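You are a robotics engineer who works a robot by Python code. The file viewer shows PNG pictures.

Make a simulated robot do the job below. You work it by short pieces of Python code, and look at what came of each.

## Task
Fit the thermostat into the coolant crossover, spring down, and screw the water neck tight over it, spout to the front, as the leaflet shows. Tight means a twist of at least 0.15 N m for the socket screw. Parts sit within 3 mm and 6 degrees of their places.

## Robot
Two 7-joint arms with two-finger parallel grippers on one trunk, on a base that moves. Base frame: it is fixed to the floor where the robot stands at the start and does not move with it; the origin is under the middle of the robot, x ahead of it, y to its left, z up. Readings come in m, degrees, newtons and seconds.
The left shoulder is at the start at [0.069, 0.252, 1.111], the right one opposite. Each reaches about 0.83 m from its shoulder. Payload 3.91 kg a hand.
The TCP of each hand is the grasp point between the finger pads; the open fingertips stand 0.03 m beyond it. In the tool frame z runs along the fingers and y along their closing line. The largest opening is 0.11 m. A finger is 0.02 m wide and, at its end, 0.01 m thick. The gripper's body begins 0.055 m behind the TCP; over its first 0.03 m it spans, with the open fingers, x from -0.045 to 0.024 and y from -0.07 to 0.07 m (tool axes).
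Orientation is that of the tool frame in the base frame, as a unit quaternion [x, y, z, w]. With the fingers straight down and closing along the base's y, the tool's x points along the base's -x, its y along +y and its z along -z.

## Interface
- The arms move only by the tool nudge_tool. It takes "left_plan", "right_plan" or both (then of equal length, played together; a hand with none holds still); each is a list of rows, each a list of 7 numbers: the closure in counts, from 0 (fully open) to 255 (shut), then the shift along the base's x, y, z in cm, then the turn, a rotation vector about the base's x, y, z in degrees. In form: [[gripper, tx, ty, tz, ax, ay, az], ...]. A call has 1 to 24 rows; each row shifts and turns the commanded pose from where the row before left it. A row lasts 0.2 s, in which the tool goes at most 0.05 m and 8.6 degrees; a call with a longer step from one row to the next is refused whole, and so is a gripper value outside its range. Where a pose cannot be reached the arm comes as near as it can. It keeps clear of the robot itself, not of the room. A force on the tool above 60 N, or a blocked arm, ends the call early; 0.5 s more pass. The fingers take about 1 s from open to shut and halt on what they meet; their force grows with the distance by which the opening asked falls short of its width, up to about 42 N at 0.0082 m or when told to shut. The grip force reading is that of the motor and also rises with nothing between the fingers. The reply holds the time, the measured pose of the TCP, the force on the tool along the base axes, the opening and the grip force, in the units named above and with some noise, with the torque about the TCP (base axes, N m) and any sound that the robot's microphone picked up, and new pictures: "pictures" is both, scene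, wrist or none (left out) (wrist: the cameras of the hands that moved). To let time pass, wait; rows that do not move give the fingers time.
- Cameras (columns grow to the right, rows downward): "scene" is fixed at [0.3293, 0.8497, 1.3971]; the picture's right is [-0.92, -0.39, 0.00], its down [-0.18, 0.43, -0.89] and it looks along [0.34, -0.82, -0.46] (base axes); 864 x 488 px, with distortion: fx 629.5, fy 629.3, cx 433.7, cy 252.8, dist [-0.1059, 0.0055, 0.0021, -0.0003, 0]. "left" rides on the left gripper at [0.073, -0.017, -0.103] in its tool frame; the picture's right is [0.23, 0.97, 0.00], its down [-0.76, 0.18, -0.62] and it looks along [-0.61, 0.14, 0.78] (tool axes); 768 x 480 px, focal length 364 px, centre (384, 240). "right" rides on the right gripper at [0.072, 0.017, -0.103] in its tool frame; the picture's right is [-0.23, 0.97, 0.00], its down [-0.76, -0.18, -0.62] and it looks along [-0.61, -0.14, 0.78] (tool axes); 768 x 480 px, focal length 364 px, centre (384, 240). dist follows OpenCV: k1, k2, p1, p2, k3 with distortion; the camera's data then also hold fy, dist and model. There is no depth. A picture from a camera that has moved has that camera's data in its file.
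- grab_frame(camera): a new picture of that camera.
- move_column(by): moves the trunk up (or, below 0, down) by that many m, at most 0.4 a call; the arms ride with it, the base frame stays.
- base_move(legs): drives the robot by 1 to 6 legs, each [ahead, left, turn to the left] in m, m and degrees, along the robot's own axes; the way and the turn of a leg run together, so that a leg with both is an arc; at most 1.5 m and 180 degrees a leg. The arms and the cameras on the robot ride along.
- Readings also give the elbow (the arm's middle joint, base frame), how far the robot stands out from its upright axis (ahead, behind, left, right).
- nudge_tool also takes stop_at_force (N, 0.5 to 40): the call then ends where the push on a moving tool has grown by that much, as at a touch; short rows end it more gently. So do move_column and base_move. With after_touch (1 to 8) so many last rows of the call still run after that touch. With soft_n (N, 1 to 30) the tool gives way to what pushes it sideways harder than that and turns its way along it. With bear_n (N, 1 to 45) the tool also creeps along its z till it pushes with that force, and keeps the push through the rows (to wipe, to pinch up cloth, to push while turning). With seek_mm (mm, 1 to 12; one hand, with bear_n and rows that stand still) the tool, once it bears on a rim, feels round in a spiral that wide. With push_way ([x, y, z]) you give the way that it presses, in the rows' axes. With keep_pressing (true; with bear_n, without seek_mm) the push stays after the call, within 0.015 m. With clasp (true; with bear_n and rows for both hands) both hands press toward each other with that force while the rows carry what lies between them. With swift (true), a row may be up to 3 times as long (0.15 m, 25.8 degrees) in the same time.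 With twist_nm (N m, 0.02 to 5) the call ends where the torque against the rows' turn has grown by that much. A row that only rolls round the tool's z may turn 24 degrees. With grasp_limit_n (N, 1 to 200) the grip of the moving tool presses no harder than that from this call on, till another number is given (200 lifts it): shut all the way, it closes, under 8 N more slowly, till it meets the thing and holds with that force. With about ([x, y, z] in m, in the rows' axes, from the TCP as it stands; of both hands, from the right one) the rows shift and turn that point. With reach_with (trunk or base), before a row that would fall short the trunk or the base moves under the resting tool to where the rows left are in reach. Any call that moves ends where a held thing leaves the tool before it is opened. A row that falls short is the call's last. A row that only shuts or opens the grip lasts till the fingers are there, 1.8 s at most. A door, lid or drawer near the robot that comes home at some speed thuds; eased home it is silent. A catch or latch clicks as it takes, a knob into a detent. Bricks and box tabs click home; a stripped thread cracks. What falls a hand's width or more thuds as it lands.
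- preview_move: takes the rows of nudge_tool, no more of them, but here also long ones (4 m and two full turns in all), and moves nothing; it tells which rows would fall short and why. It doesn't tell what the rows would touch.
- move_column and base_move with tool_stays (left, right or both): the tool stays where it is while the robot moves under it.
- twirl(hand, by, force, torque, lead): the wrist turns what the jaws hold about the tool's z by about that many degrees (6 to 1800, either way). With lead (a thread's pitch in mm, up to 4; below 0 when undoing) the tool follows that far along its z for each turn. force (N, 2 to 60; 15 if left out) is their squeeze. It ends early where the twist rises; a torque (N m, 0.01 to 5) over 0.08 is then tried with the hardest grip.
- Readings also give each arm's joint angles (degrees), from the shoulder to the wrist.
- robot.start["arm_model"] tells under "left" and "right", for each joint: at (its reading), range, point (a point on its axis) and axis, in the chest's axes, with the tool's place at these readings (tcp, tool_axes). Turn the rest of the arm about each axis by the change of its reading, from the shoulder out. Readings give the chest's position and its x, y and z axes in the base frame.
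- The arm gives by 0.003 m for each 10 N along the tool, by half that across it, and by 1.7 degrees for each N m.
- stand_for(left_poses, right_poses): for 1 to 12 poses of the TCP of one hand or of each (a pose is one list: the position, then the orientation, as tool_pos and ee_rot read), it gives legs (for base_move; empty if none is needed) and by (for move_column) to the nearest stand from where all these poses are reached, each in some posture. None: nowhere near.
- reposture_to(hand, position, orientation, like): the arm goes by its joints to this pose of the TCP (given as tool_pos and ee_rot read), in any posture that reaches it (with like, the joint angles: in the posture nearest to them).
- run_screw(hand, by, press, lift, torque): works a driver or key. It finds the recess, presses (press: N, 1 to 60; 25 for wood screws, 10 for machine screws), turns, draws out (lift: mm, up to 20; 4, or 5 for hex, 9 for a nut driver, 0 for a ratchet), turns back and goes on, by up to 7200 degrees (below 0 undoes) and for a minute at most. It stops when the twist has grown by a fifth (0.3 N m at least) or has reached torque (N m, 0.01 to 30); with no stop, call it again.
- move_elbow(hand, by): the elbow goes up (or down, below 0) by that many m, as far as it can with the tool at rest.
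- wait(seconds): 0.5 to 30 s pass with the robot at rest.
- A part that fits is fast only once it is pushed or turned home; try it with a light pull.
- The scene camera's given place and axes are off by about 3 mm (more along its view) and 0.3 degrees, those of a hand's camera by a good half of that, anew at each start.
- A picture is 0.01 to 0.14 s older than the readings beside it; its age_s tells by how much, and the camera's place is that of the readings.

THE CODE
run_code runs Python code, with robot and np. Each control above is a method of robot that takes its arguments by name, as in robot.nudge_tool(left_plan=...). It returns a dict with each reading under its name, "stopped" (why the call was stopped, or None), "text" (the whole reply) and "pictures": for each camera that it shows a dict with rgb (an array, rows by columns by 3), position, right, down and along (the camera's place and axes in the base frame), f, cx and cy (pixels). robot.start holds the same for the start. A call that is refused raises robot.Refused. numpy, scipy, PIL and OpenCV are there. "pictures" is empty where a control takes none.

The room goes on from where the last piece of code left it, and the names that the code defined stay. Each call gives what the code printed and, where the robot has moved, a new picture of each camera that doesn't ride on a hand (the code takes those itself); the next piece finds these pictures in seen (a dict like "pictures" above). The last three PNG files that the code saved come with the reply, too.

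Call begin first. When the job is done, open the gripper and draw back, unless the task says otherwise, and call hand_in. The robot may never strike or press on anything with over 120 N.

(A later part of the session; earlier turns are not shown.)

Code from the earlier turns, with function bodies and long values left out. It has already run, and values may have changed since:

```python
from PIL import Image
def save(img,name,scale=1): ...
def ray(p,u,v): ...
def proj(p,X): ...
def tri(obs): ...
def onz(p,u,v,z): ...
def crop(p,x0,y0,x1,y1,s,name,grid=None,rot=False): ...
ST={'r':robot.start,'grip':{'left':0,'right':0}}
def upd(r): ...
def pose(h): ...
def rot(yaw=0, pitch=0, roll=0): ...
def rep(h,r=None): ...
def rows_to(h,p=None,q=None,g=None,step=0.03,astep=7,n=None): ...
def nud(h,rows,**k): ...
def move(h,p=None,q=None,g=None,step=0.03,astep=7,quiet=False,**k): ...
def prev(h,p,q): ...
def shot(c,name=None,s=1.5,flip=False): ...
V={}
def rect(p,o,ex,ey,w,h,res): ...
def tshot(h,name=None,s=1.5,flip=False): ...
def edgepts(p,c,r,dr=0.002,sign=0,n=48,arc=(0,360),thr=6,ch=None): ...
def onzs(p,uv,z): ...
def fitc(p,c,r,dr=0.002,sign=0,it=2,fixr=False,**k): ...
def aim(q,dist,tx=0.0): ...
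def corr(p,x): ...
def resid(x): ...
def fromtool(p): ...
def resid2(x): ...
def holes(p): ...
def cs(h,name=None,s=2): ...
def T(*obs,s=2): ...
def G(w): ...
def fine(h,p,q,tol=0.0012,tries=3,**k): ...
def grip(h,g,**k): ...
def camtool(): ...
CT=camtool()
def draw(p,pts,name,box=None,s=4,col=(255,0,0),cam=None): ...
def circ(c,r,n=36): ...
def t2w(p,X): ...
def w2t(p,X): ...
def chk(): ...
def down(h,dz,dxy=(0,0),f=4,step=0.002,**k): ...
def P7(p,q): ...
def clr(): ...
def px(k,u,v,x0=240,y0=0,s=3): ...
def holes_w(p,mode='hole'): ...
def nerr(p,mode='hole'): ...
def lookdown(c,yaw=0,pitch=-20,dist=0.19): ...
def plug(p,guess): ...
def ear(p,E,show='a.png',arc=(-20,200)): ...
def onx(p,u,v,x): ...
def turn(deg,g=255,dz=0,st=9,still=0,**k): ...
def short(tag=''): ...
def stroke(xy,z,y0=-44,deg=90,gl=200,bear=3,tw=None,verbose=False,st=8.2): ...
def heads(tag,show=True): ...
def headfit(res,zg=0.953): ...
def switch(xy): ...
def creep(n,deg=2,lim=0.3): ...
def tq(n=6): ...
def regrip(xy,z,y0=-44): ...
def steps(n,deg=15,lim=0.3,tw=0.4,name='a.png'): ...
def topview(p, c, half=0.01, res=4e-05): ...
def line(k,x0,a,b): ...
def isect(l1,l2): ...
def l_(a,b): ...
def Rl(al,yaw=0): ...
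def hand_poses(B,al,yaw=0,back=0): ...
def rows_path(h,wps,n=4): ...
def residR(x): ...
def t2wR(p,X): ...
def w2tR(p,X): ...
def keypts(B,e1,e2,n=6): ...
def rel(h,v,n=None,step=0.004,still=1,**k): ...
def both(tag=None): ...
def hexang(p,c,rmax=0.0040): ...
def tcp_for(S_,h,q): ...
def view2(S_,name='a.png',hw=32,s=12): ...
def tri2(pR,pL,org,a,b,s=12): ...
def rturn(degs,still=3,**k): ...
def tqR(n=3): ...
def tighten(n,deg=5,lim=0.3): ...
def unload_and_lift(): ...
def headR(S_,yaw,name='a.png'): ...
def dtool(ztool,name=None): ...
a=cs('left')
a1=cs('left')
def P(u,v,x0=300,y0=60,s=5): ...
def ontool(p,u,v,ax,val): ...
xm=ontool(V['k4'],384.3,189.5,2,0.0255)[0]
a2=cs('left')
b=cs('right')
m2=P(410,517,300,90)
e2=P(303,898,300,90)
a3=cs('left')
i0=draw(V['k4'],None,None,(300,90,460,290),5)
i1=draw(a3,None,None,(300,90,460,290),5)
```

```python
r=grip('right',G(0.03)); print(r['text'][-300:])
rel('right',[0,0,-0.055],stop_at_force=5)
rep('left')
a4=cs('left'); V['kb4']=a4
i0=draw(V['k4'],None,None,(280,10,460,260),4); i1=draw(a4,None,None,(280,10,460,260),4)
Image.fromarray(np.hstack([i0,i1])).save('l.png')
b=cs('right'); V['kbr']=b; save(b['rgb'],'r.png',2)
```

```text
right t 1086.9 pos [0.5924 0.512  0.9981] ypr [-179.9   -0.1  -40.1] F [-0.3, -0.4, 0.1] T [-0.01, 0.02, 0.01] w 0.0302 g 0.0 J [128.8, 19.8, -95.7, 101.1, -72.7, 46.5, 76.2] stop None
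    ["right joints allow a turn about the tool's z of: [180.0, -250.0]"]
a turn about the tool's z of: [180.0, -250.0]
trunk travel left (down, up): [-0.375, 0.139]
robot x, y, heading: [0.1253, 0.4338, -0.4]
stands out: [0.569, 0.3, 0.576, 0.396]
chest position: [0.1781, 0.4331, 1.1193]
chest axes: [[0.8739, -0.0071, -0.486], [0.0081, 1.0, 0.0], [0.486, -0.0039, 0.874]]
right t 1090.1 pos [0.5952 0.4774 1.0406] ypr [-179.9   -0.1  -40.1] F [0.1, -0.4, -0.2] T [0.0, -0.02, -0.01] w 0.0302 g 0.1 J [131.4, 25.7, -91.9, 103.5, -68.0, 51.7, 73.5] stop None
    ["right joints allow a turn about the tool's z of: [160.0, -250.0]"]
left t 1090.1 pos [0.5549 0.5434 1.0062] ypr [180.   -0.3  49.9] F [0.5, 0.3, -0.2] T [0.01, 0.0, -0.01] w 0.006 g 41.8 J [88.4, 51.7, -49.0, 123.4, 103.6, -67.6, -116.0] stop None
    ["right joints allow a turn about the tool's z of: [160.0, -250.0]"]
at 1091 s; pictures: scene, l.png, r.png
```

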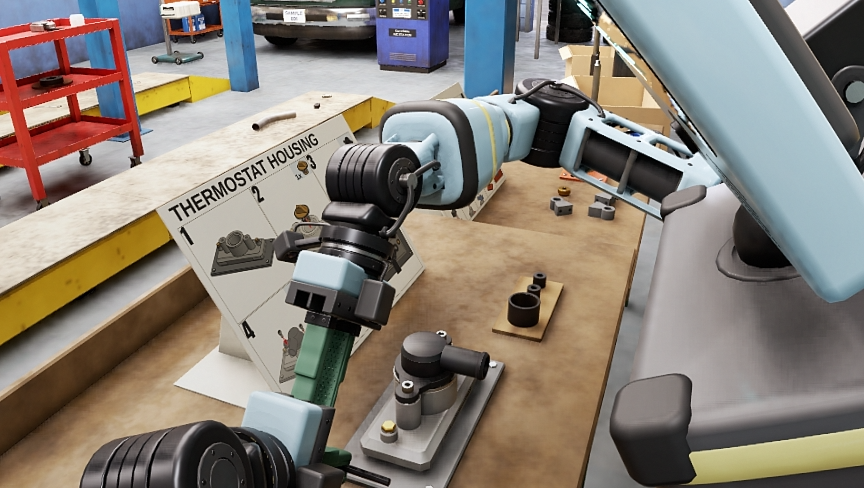

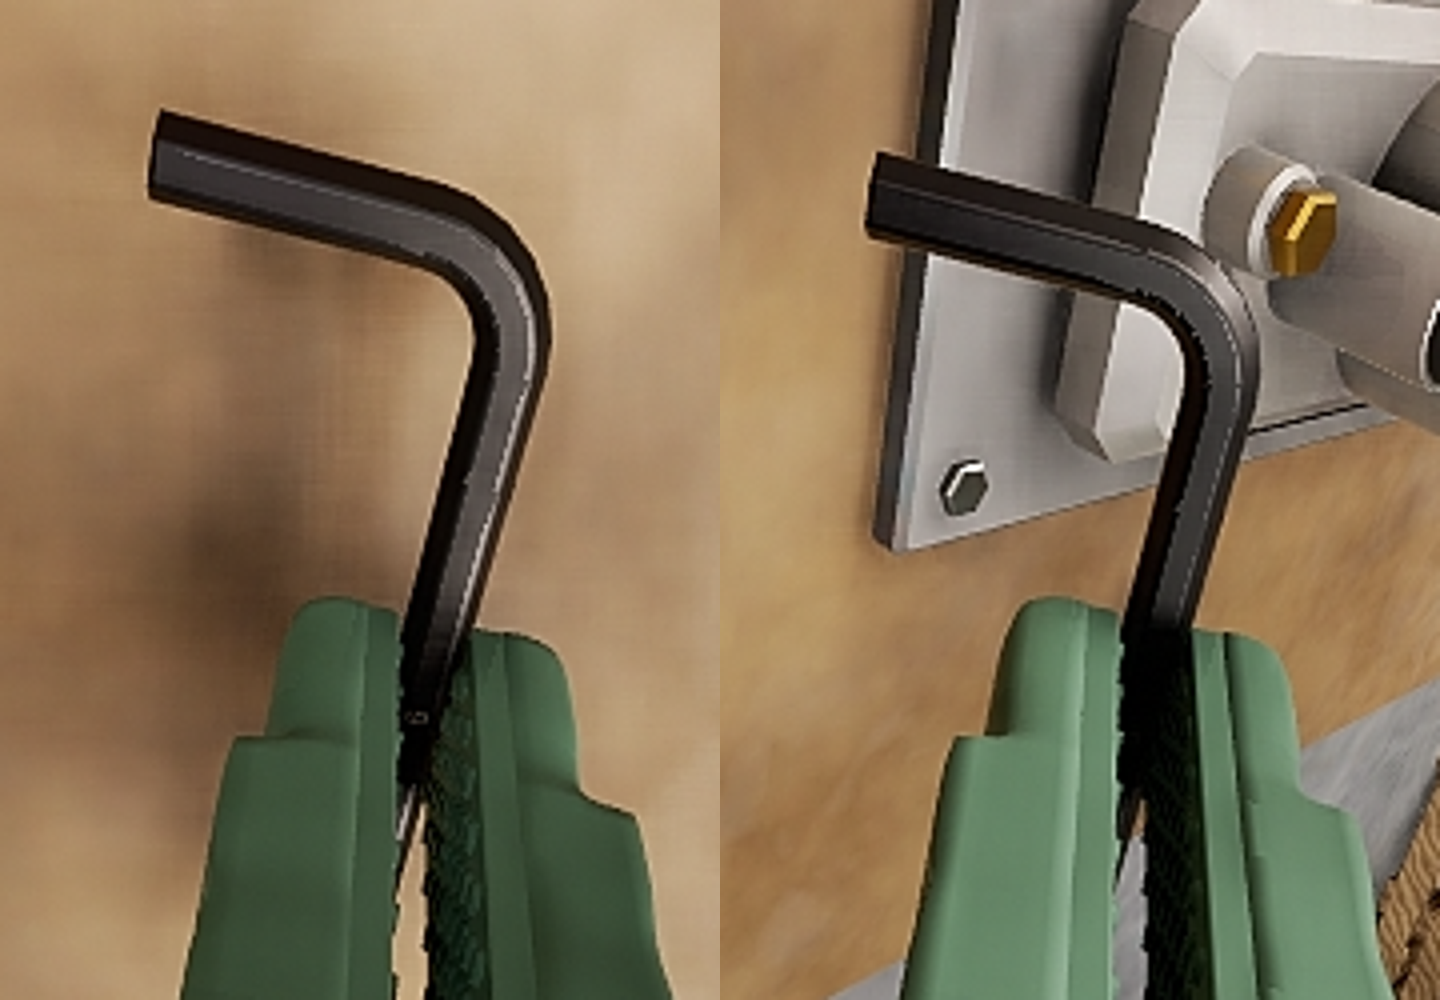

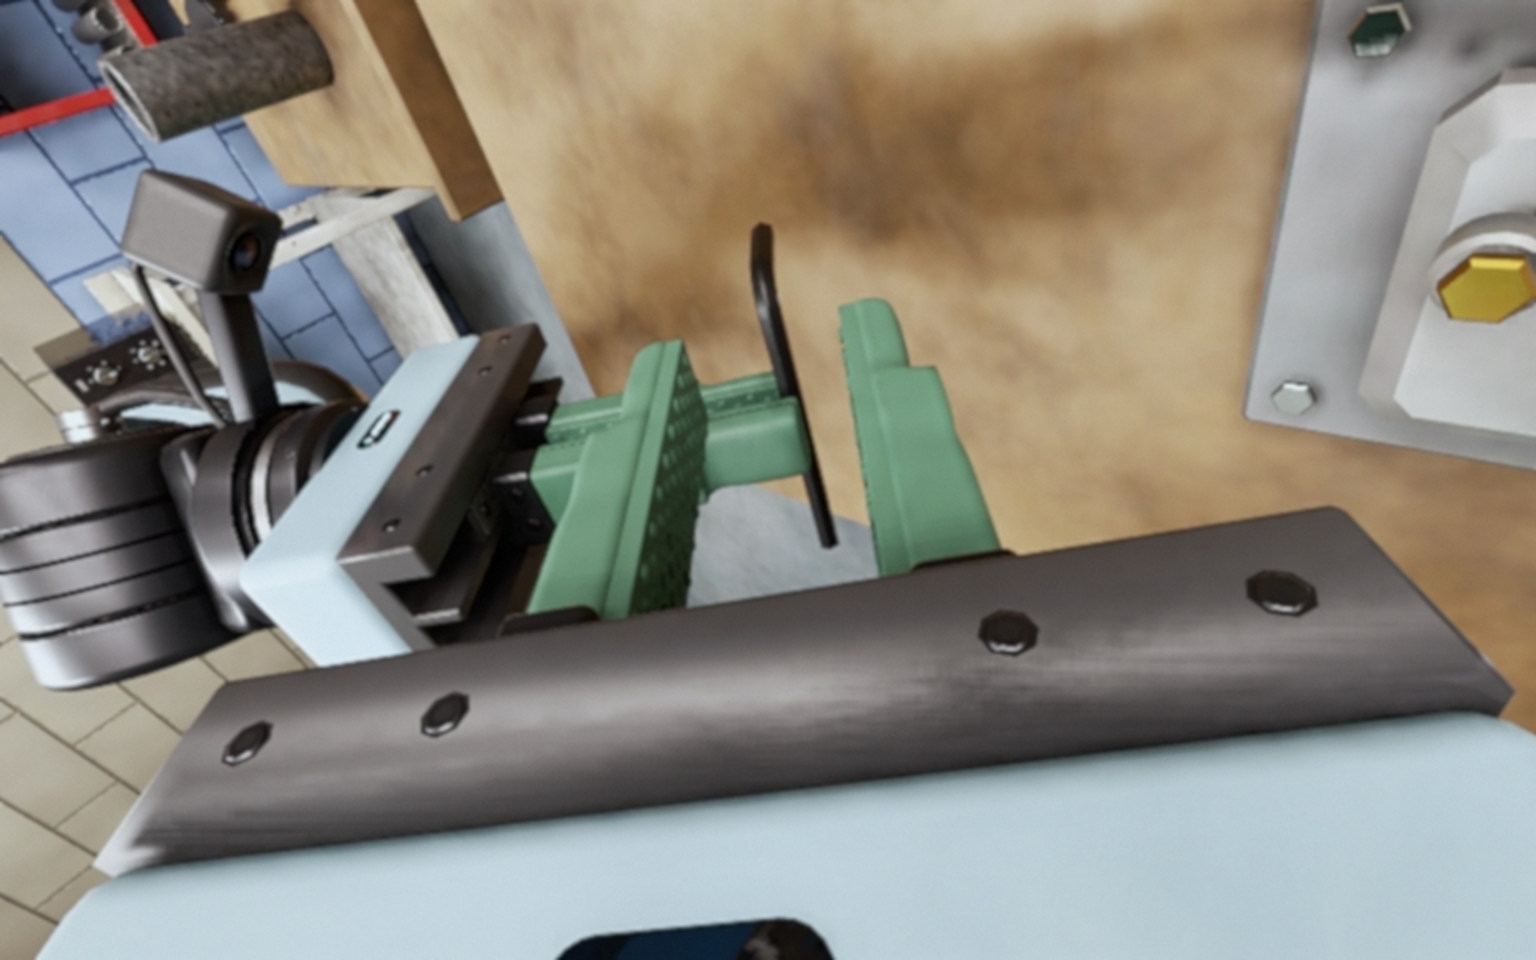

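```python
i0=draw(V['kr0'],None,None,(330,90,450,290),6); i1=draw(b,None,None,(330,90,450,290),6)
Image.fromarray(np.hstack([i0,i1])).save('r.png')
# key tip and end in left tool frame from both cameras
Xt,e=tri([(a4,280+(873-720)/4,10+195/4),(b,381,113)]); print('tip',w2t(a4,Xt),e)
print(w2t(a4,Xt), CT['position'])
```

```text
tip [ 0.0439 -0.0318  0.0263] [[0.1, 0.7], [-0.0, -0.4]]
[ 0.0439 -0.0318  0.0263] [ 0.0767 -0.0172 -0.1038]
at 1091 s; pictures: r.png
```

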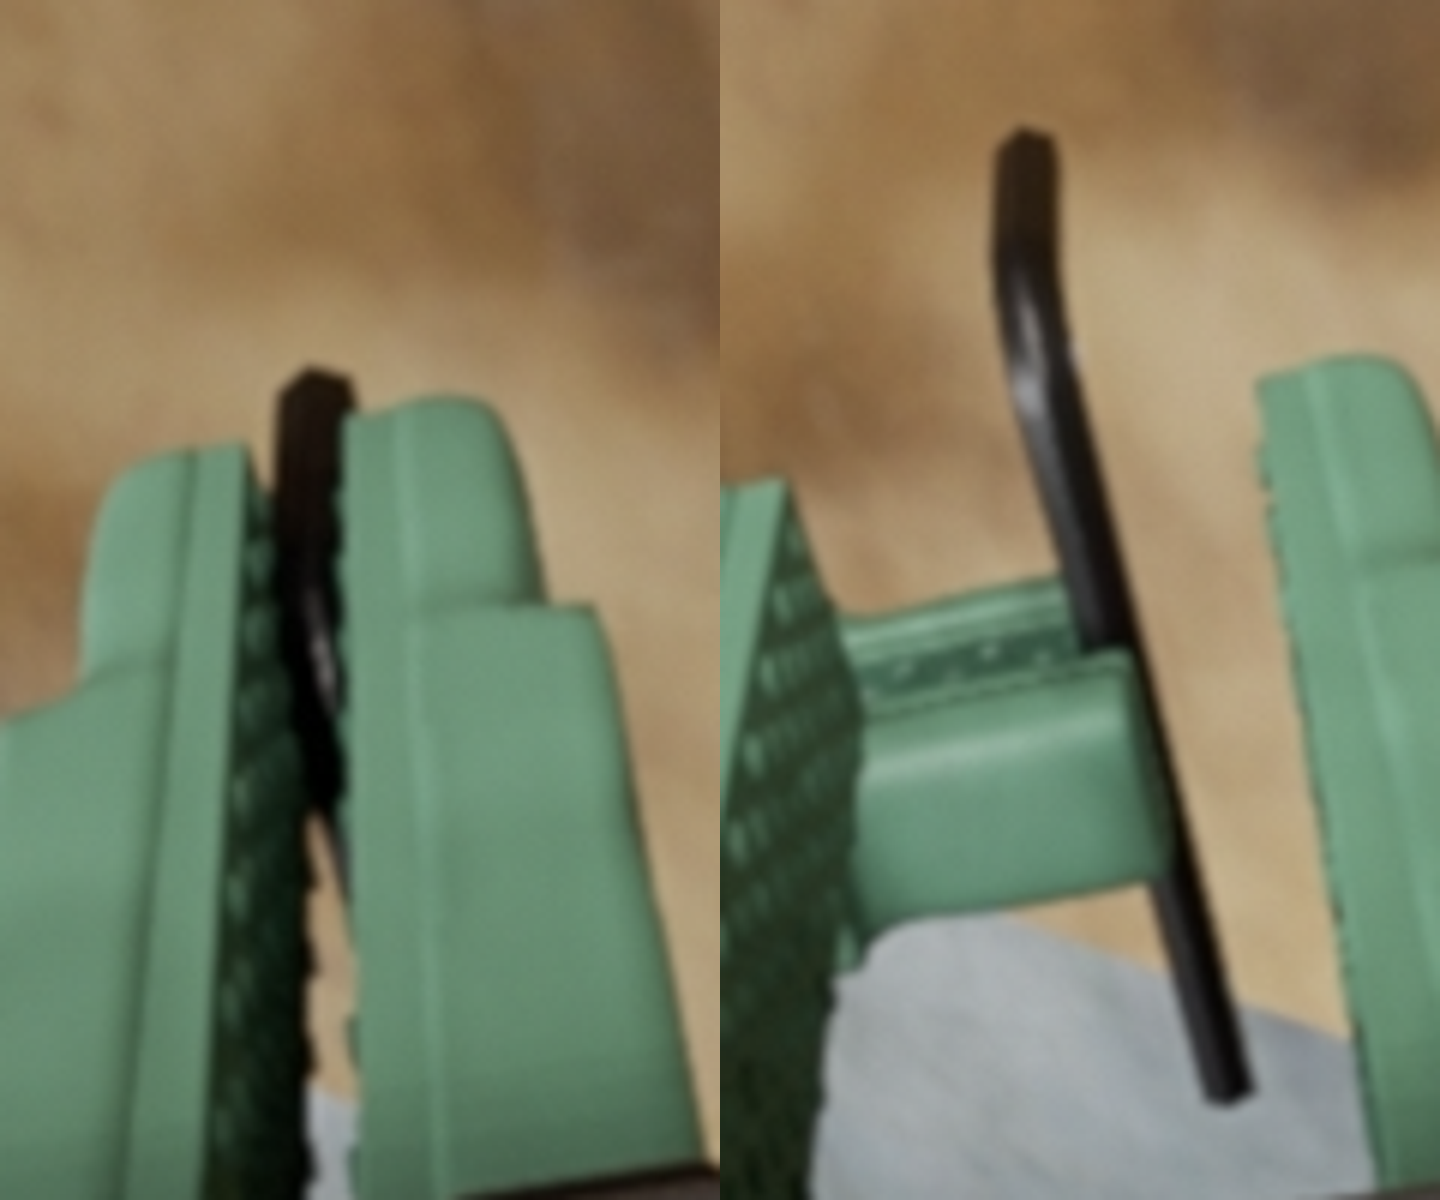

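```python
r=upd(robot.wait(seconds=8)); rep('left')
a5=cs('left'); b5=cs('right')
i0=draw(a4,None,None,(300,30,440,220),5); i1=draw(a5,None,None,(300,30,440,220),5)
Image.fromarray(np.hstack([i0,i1])).save('l.png')
i0=draw(b,None,None,(330,90,450,290),6); i1=draw(b5,None,None,(330,90,450,290),6)
Image.fromarray(np.hstack([i0,i1])).save('r.png')
```

```text
left t 1099.1 pos [0.5549 0.5434 1.0062] ypr [180.   -0.3  49.9] F [0.5, 0.8, -0.1] T [0.01, 0.01, 0.0] w 0.006 g 42.0 J [88.4, 51.7, -49.0, 123.4, 103.6, -67.6, -116.0] stop None
at 1100 s; pictures: scene, l.png, r.png
```

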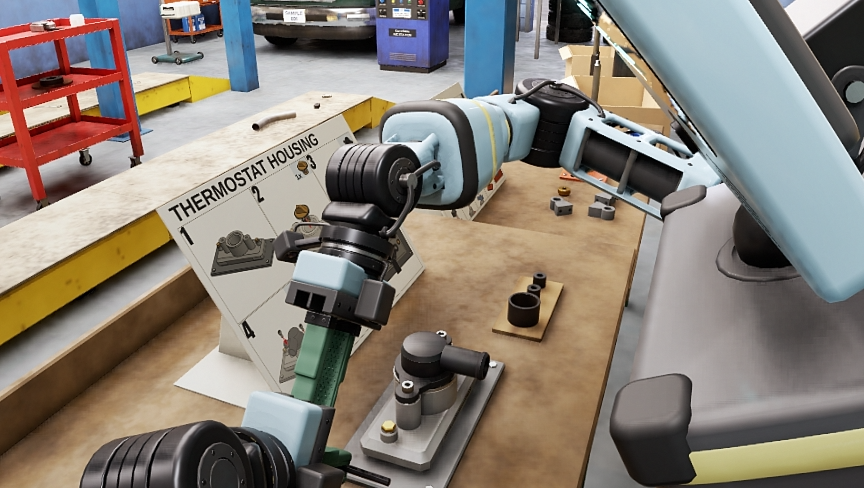

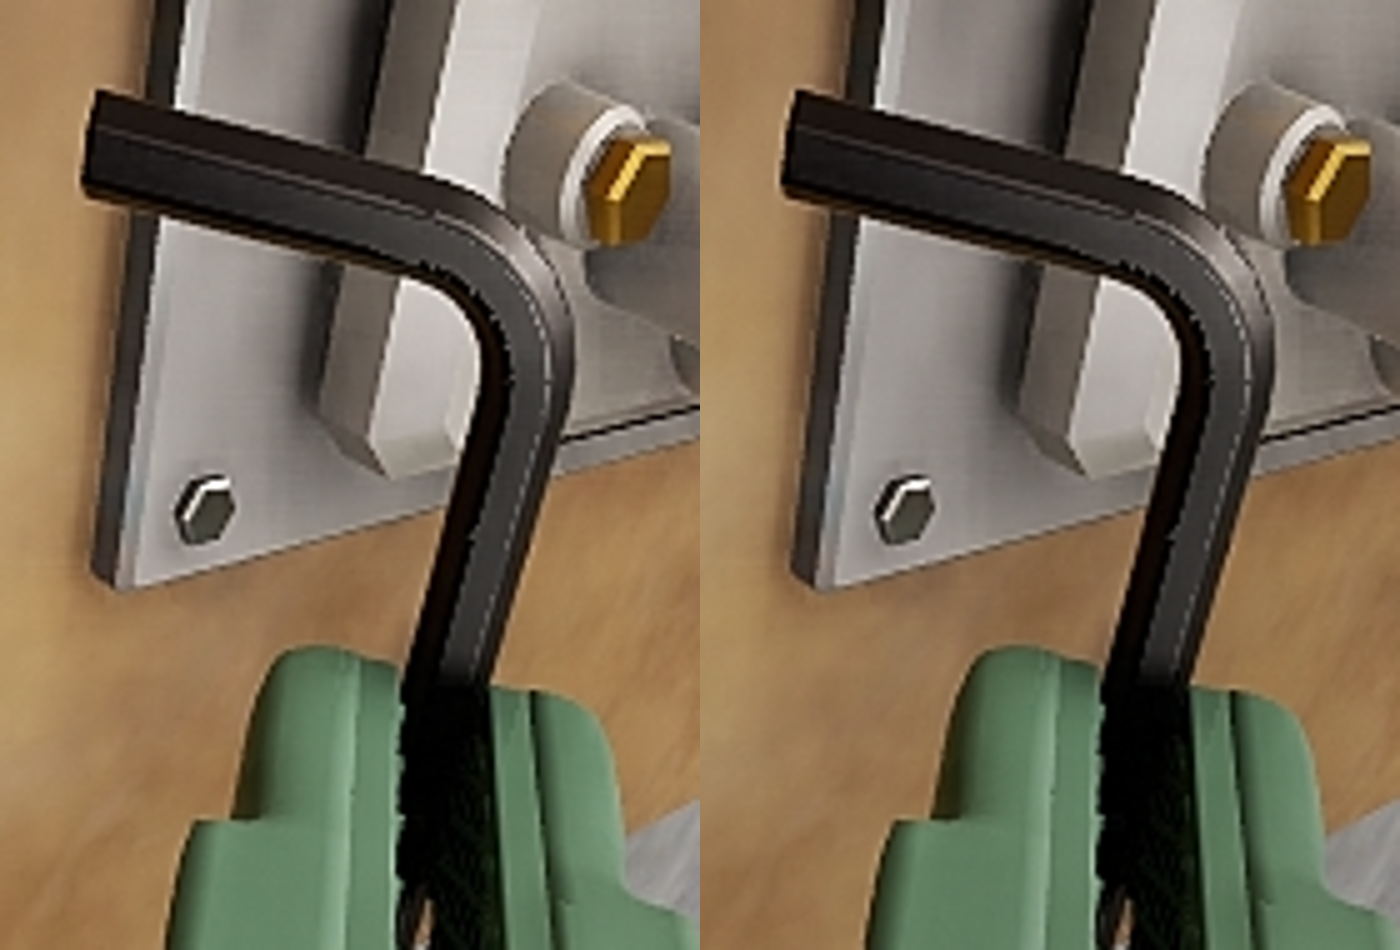

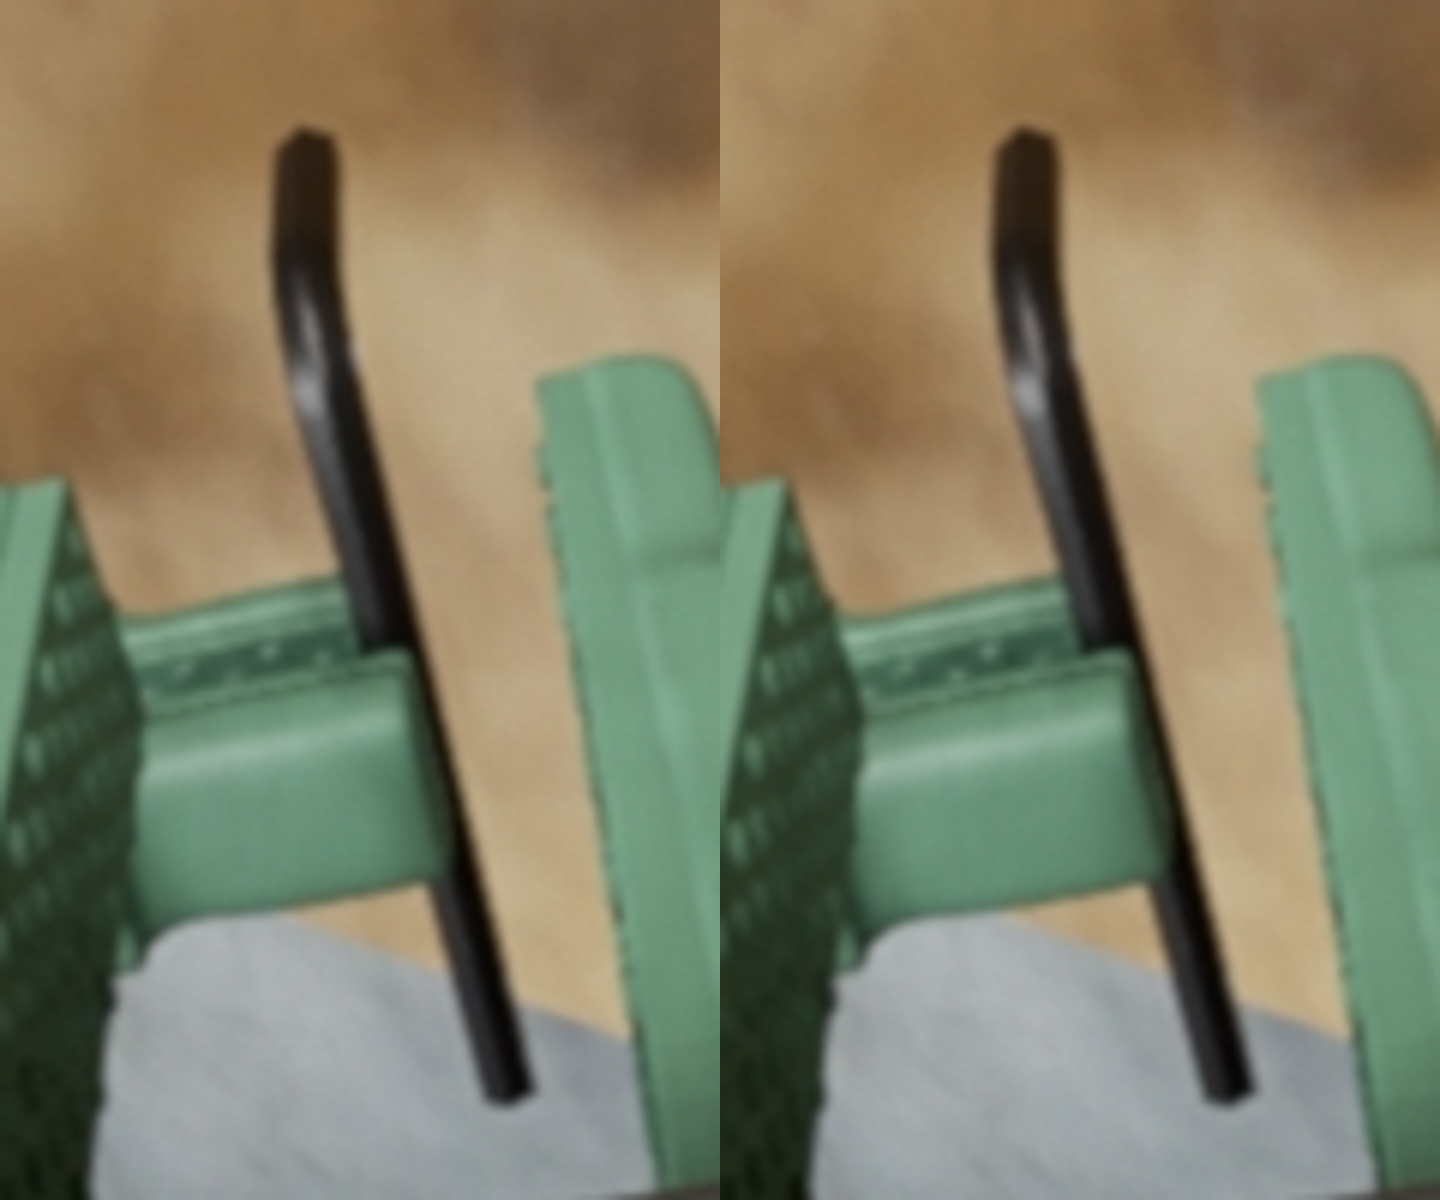

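```python
def ontool2(pl_,p,u,v,ax,val):
    o,d=ray(p,u,v); o2=w2t(pl_,o); d2=w2t(pl_,o+d)-o2
    return o2+d2*(val-o2[ax])/d2[ax]
for nm,(u,v) in dict(end=(507,1095),mid1=(375,600),mid2=(470,930),nearbend=(330,430)).items():
    print(nm,ontool2(a5,b5,*P(u,v,330,90,6),1,0.0))
rel('right',[0,0,-0.07],step=0.015)
print(prev('right',[0.50,0.22,1.14],rot(-170)))
```

```text
end [-0.0502  0.      0.0257]
mid1 [0.0128 0.     0.0252]
mid2 [-0.0268  0.      0.0262]
nearbend [0.03   0.     0.0251]
right t 1101.6 pos [0.5944 0.4314 1.0942] ypr [-179.9   -0.1  -40.1] F [-0.9, 0.0, 0.3] T [0.02, 0.01, 0.01] w 0.0302 g 0.1 J [134.7, 32.2, -87.1, 104.3, -61.7, 59.1, 70.2] stop None
    ["right joints allow a turn about the tool's z of: [140.0, -250.0]"]
every row is in reach
None
at 1102 s; pictures: scene
```

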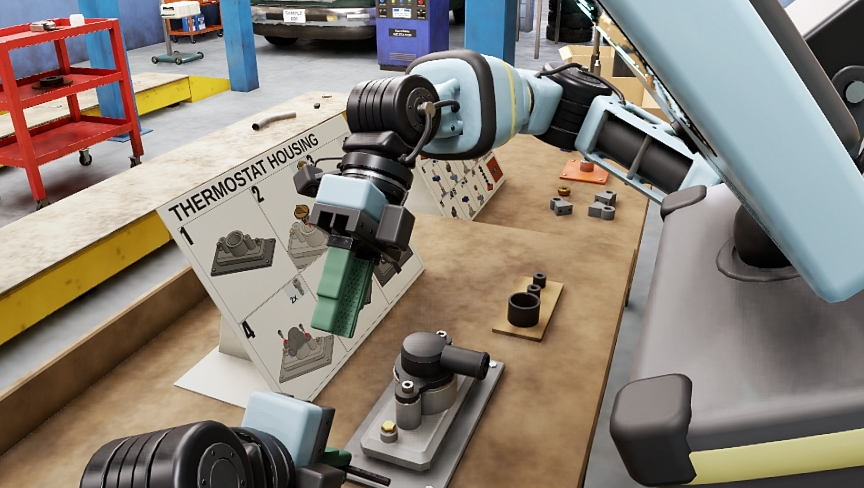

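```python
move('right',[0.50,0.18,1.14],rot(-170))
prev('left',[0.66,0.54,1.02],rot(-120))
r=robot.stand_for(left_poses=[[0.859,0.487,0.888]+rot(-101.8).as_quat().tolist(),[0.85,0.52,1.0]+rot(-101.8).as_quat().tolist()])
print(r['text'] if isinstance(r,dict) and 'text' in r else r)
```

```text
right t 1104.1 pos [0.5005 0.1802 1.1382] ypr [-170.2   -0.1   -0.2] F [0.2, 0.8, 0.4] T [-0.03, 0.0, 0.01] w 0.0302 g 0.0 J [152.4, 55.9, -87.8, 119.1, -58.2, 105.7, 58.0] stop None
    ["right joints allow a turn about the tool's z of: [120.0, -230.0]"]
every row is in reach
legs: [[0.15, -0.15, 0.0]]
by: 0.0
at 1104 s; pictures: scene
```

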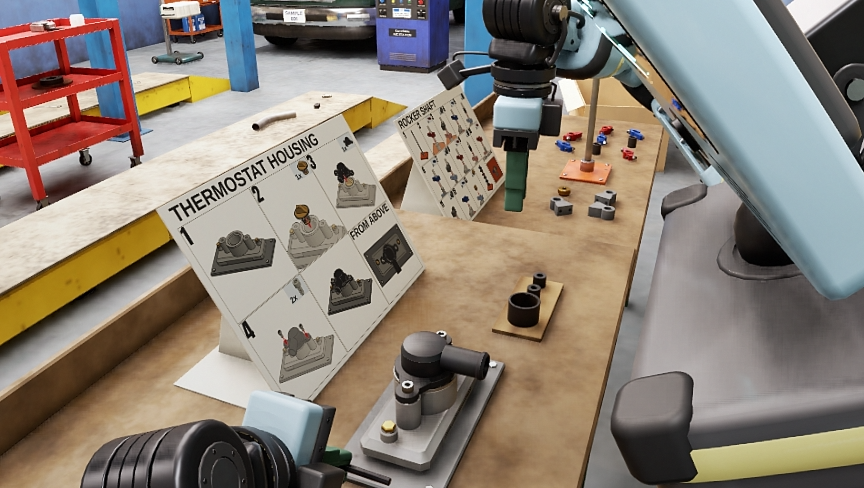

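```python
move('left',[0.66,0.52,1.02],rot(-120),step=0.02,astep=5)
r=upd(robot.base_move(legs=[[0,-0.10,0],[0,0,-19.0]],tool_stays='left')); rep('left'); rep('right')
print([l for l in r['text'].split('\n') if 'heading' in l or 'stands' in l], r['stopped'])
prev('left',[0.85,0.51,0.98],rot(-101.8))
a=cs('left'); save(a['rgb'],'l.png',2)
```

```text
left t 1107.7 pos [0.6612 0.5192 1.0214] ypr [-119.7   -0.3    0.3] F [0.3, 0.3, 0.6] T [0.0, 0.02, 0.0] w 0.006 g 41.5 J [123.5, 22.6, -79.2, 88.4, 93.4, -102.5, -52.9] stop None
    ["left joints allow a turn about the tool's z of: [110.0, -220.0]"]
left t 1113.1 pos [0.6613 0.5191 1.0196] ypr [-120.    -0.1    0.3] F [0.0, 0.1, -0.8] T [0.01, 0.02, 0.0] w 0.006 g 42.8 J [121.9, 68.5, -74.7, 114.1, 98.0, -105.7, -53.6] stop None
right t 1113.1 pos [ 0.3974 -0.0287  1.1368] ypr [170.5  -0.1  -0.2] F [0.1, -1.0, -0.1] T [-0.01, -0.01, 0.01] w 0.0302 g 0.0 J [153.7, 55.6, -88.6, 118.8, -57.6, 105.6, 57.8] stop None
['robot x, y, heading: [0.1271, 0.332, -19.5]', 'stands out: [0.501, 0.301, 0.623, 0.575]'] None
every row is in reach
at 1114 s; pictures: scene, l.png
```

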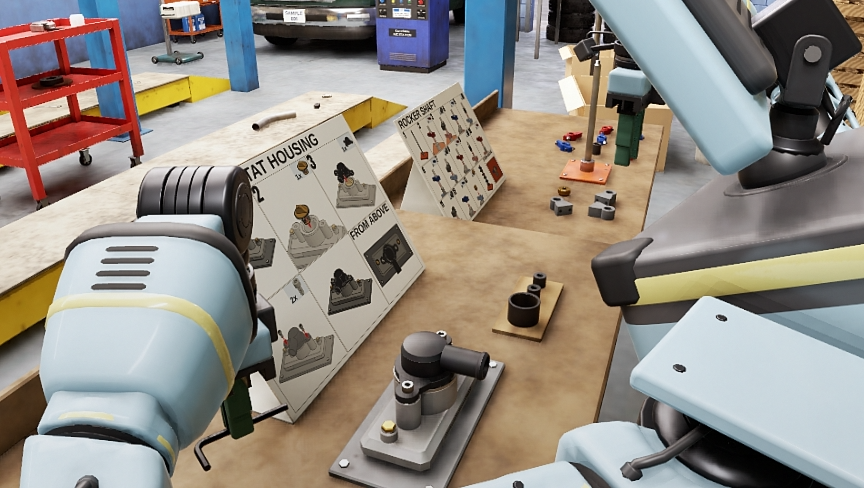

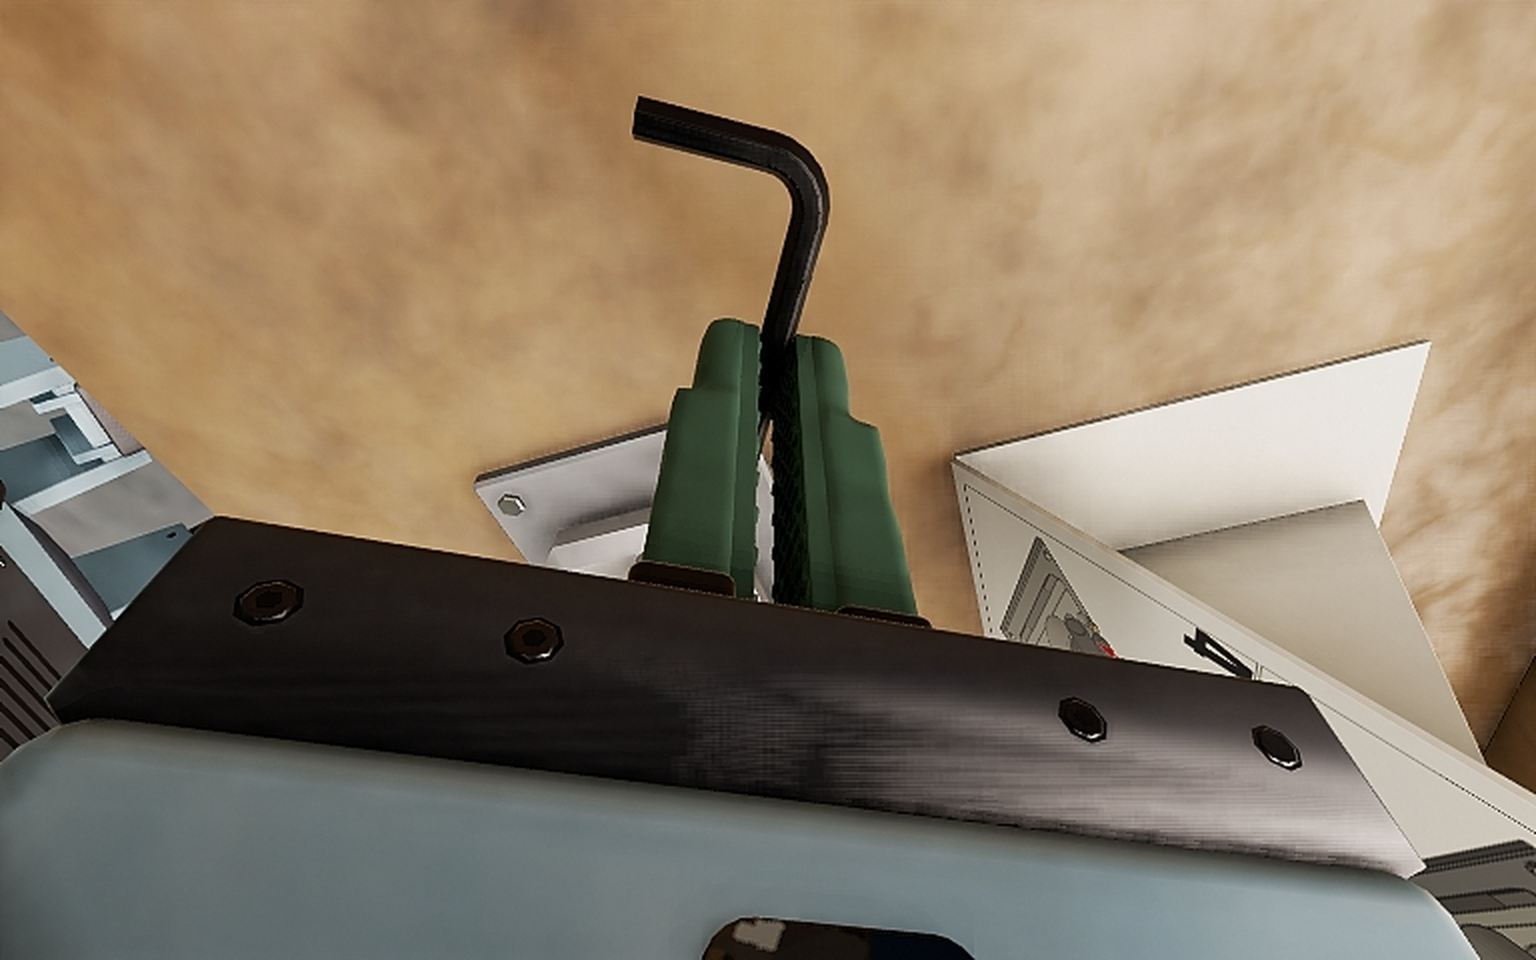

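```python
print(ST['r']['text'])
```

```text
time_s: 1113.6
left_tool_pos: [0.6612, 0.5194, 1.0195]
left_ee_rot: [0.866, 0.5, 0.002, 0.002]
left_contact_force: [0.5, 0.3, -0.3]
left_mean force: [0.05, -0.54, 0.09]
left_torque: [-0.01, 0.01, -0.02]
left_width: 0.006
left_grasp_force: 41.6
left_joint angles: [121.9, 68.5, -74.7, 114.1, 98.0, -105.7, -53.6]
left_elbow: [0.5147, 0.7767, 1.1209]
right_tool_pos: [0.3976, -0.0285, 1.1369]
right_ee_rot: [0.997, -0.083, 0.001, -0.002]
right_contact_force: [-0.6, 0.7, 0.7]
right_mean force: [-0.34, 0.33, -0.08]
right_torque: [0.01, -0.02, -0.01]
right_width: 0.0302
right_grasp_force: 0.0
right_joint angles: [153.7, 55.6, -88.6, 118.8, -57.6, 105.6, 57.8]
right_elbow: [0.1831, -0.2305, 1.2285]
trunk travel left (down, up): [-0.372, 0.143]
robot x, y, heading: [0.1271, 0.332, -19.5]
stands out: [0.501, 0.301, 0.623, 0.575]
chest position: [0.1749, 0.314, 1.1174]
chest axes: [[0.8221, -0.2926, -0.4883], [0.3353, 0.9421, 0.0], [0.4601, -0.1637, 0.8727]]
at 1114 s; pictures: none, as the robot has not moved
```

```python
qk=rot(-101.8)
move('left',[0.76,0.54,1.02],qk,step=0.02)
move('left',[0.853,0.52,0.98],qk,step=0.015)
pk=np.array([0.8675,0.5303,0.0])-qk.apply([0.044,0,0]); pk[2]=0.92; print(pk)
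prev('left',[pk[0],pk[1],0.886],qk)
r=move('left',pk,qk,step=0.008,stop_at_force=5)
print([l for l in r['text'].split('\n') if 'elbow' in l])
a=cs('left'); save(a['rgb'],'l.png',2)
```

```text
left t 1115.3 pos [0.7579 0.5413 1.0209] ypr [-101.9   -0.     0. ] F [-0.4, -0.6, -0.8] T [0.05, -0.01, 0.03] w 0.006 g 41.9 J [121.3, 60.9, -75.1, 90.4, 91.0, -106.7, -52.7] stop None
    ["left joints allow a turn about the tool's z of: [120.0, -220.0]"]
left t 1117.2 pos [0.8553 0.5174 0.9805] ypr [-101.4   -0.1   -0.1] F [0.5, -0.3, -0.4] T [0.01, 0.03, -0.01] w 0.006 g 42.1 J [119.0, 45.1, -77.6, 60.2, 83.7, -100.8, -67.5] stop None
    ["left joints allow a turn about the tool's z of: [100.0, -240.0]"]
[0.8585 0.4872 0.92  ]
every row is in reach
left t 1120.3 pos [0.8582 0.4877 0.9205] ypr [-102.   -0.    0.] F [-0.8, 1.0, 0.1] T [0.02, 0.03, 0.01] w 0.006 g 42.0 J [115.6, 42.1, -81.2, 59.4, 84.3, -93.9, -65.5] stop None
    ["left joints allow a turn about the tool's z of: [100.0, -240.0]"]
['left_elbow: [0.596, 0.6442, 1.0945]', 'right_elbow: [0.185, -0.2285, 1.2285]']
at 1121 s; pictures: scene, l.png
```

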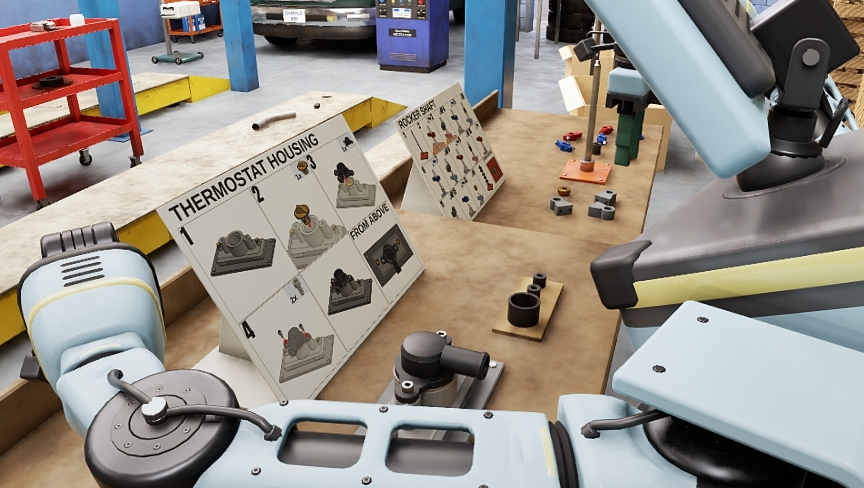

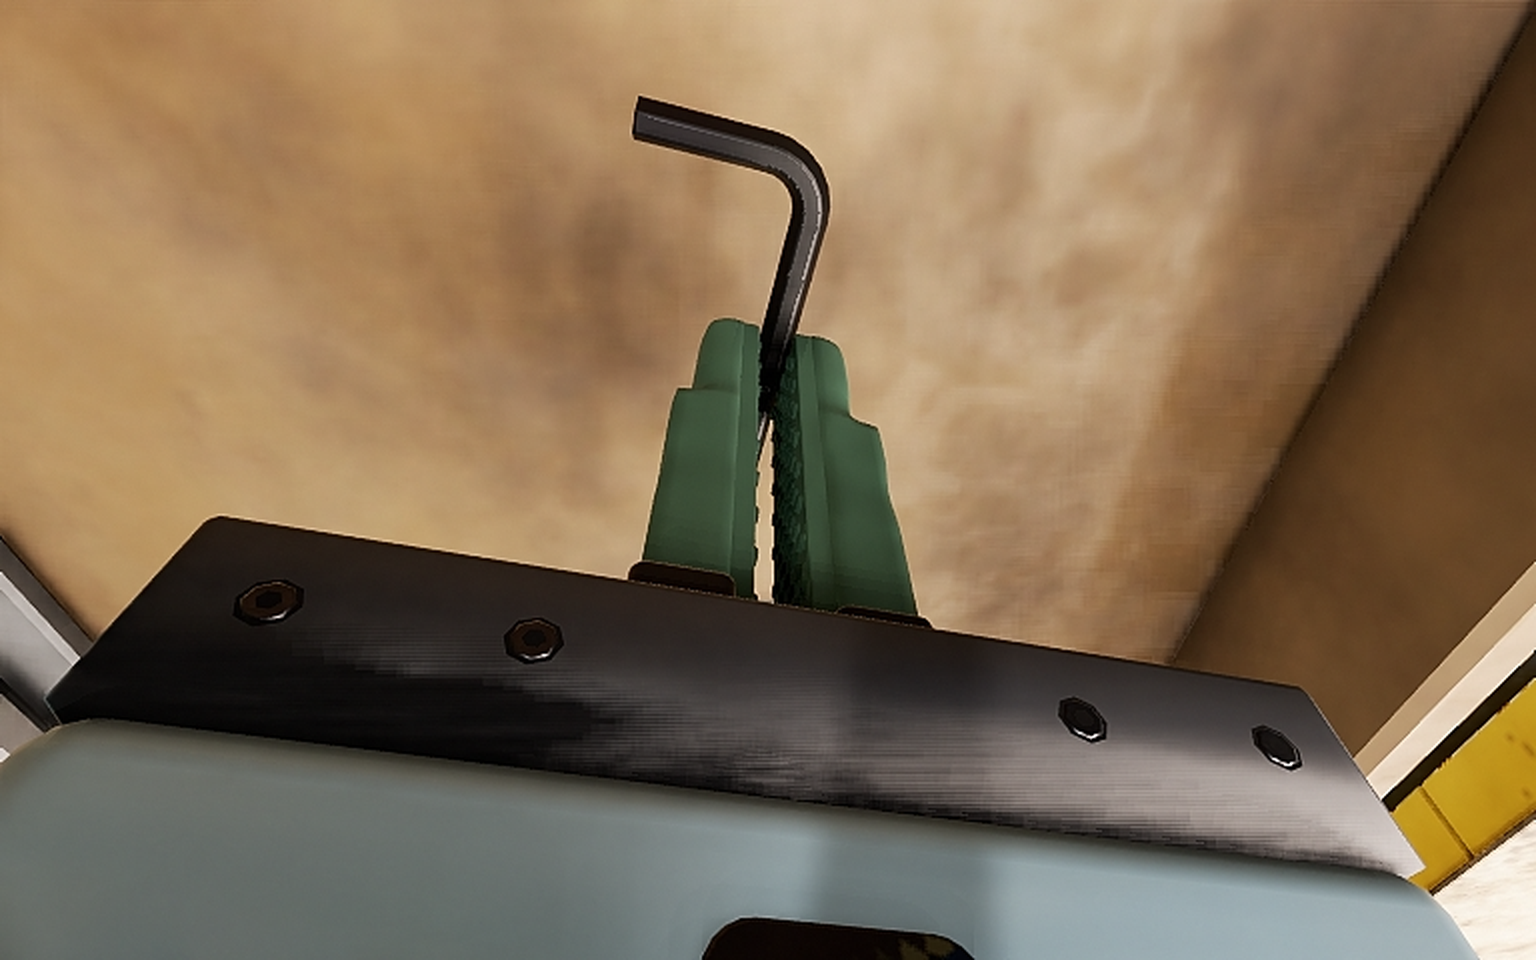

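```python
down('left',0.022,f=3,step=0.004)
r=down('left',0.016,f=3,step=0.001)
r=upd(robot.wait(seconds=0.6)); rep('left')
a=cs('left'); save(a['rgb'],'l.png',2)
```

```text
left t 1122.5 pos [0.8599 0.4888 0.8978] ypr [-102.   -0.    0.] F [0.1, 1.5, 0.0] T [0.01, -0.01, 0.01] w 0.006 g 42.1 J [113.3, 42.1, -81.1, 59.1, 83.6, -91.8, -65.9] stop None
    ["left joints allow a turn about the tool's z of: [100.0, -240.0]"]
left t 1124.9 pos [0.8603 0.4891 0.8915] ypr [-102.   -0.    0.] F [0.0, -0.7, 0.8] T [-0.01, -0.02, 0.0] w 0.006 g 42.2 J [112.7, 41.8, -81.0, 58.6, 83.4, -91.2, -66.1] stop stopped in row 9 (left hand): the force on the tool changed by as much as was asked; the commanded pose now lies on the row's line, as far along as the tool got
    ["left joints allow a turn about the tool's z of: [100.0, -240.0]", "stopped in row 9 (left hand): the force on the tool changed by as much as was asked; the commanded pose now lies on the row's line, as far along as the tool got"]
left t 1125.5 pos [0.8602 0.4891 0.8915] ypr [-102.   -0.    0.] F [-0.2, 1.4, 0.4] T [-0.07, 0.04, 0.01] w 0.006 g 42.3 J [112.7, 41.8, -81.0, 58.6, 83.4, -91.3, -66.1] stop None
at 1126 s; pictures: scene, l.png
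```

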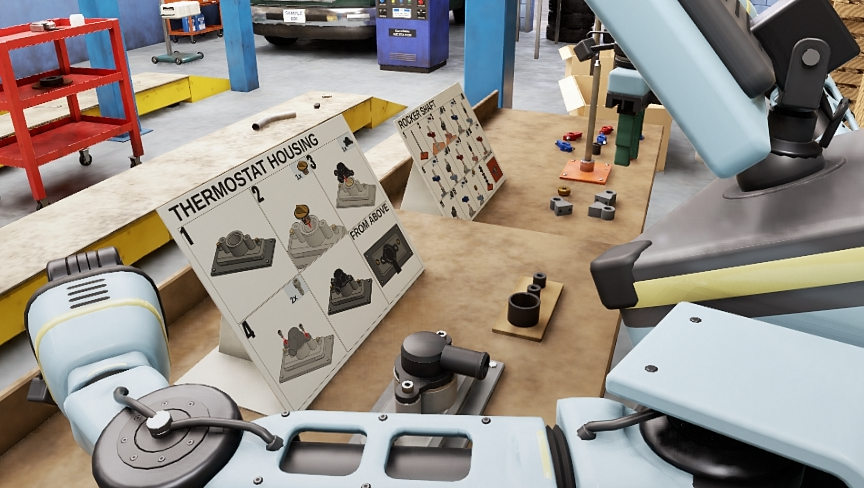

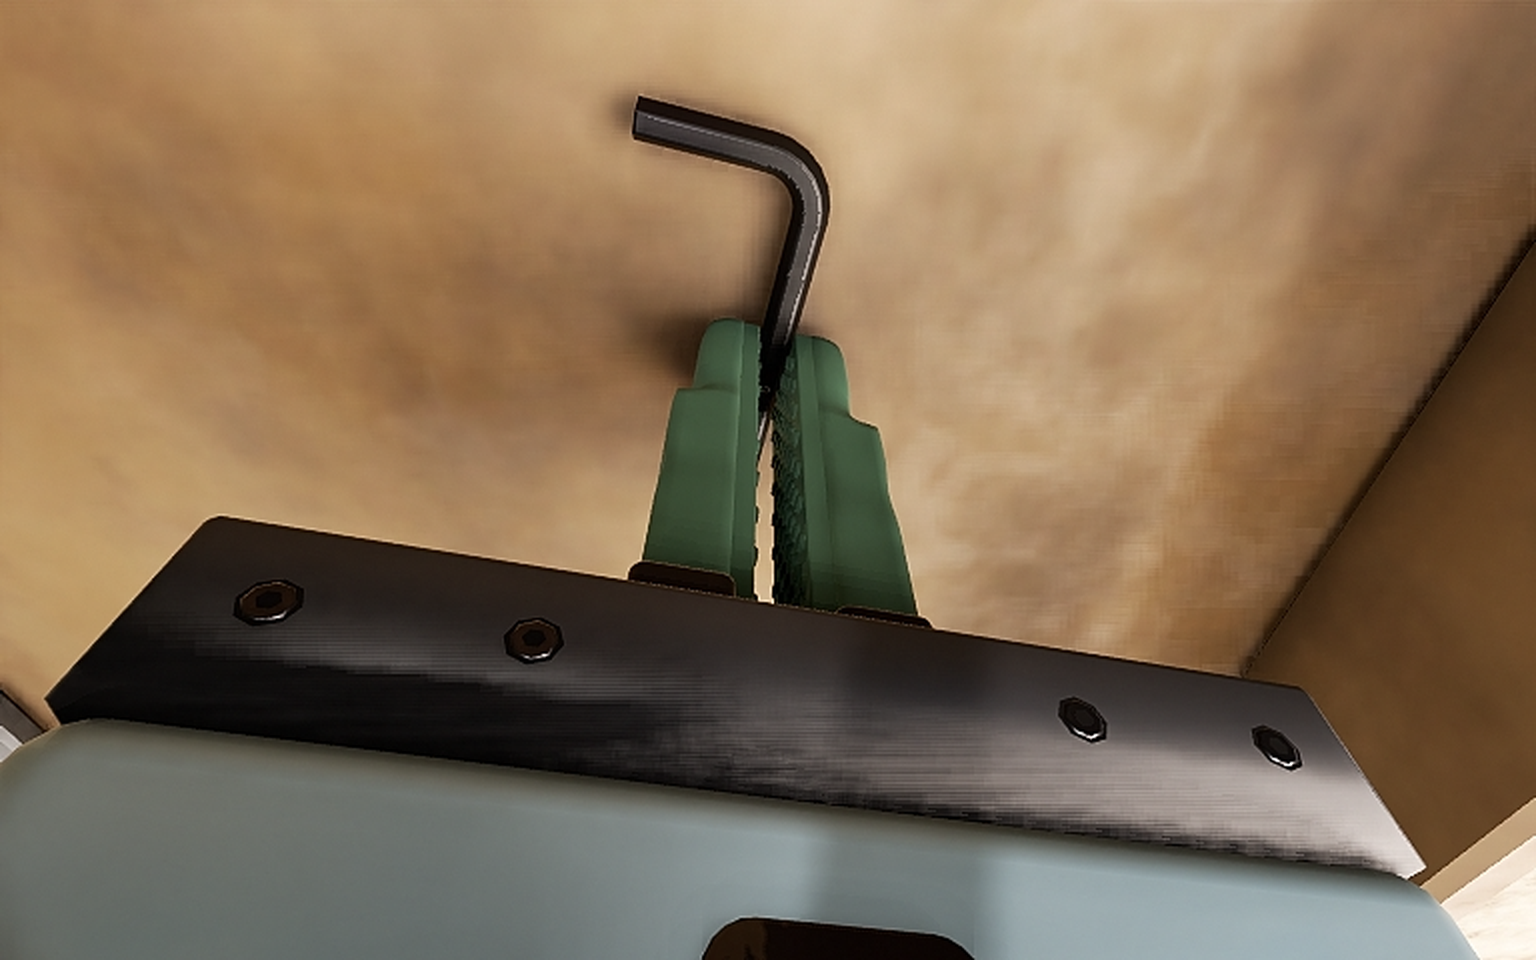

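```python
r=grip('left',G(0.022)); print([l for l in r['text'].split('\n') if 'sound' in l.lower() or 'heard' in l.lower()])
r=upd(robot.wait(seconds=0.5))
p,q=pose('left')
move('left',p+[0,0,0.03],qk,step=0.005)
move('left',[0.853,0.52,0.98],qk,step=0.015)
a=cs('left'); V['kh']=a
pts=[[0.8675,0.5303,0.863],[0.8486,0.440,0.863],[0.836,0.537,0.863]]
draw(a,pts,'l.png',None,2)
```

```text
left t 1126.5 pos [0.8602 0.489  0.8915] ypr [-102.   -0.    0.] F [-0.5, -0.4, 0.3] T [0.0, -0.06, -0.01] w 0.0215 g 0.0 J [112.7, 41.8, -81.0, 58.6, 83.4, -91.3, -66.1] stop None
    ["left joints allow a turn about the tool's z of: [100.0, -240.0]"]
[]
left t 1128.7 pos [0.8592 0.4862 0.9247] ypr [-102.     0.1    0.1] F [0.0, -0.5, -0.9] T [-0.01, -0.03, -0.01] w 0.0215 g 0.0 J [115.3, 41.8, -79.8, 59.0, 83.6, -94.7, -65.8] stop None
    ["left joints allow a turn about the tool's z of: [100.0, -240.0]"]
left t 1130.2 pos [0.8526 0.5201 0.9795] ypr [-101.4   -0.     0. ] F [0.4, 0.4, 0.6] T [0.01, 0.04, 0.0] w 0.0215 g 0.1 J [119.7, 45.9, -77.6, 61.4, 84.1, -101.1, -67.0] stop None
    ["left joints allow a turn about the tool's z of: [100.0, -240.0]"]
at 1131 s; pictures: scene, l.png
```

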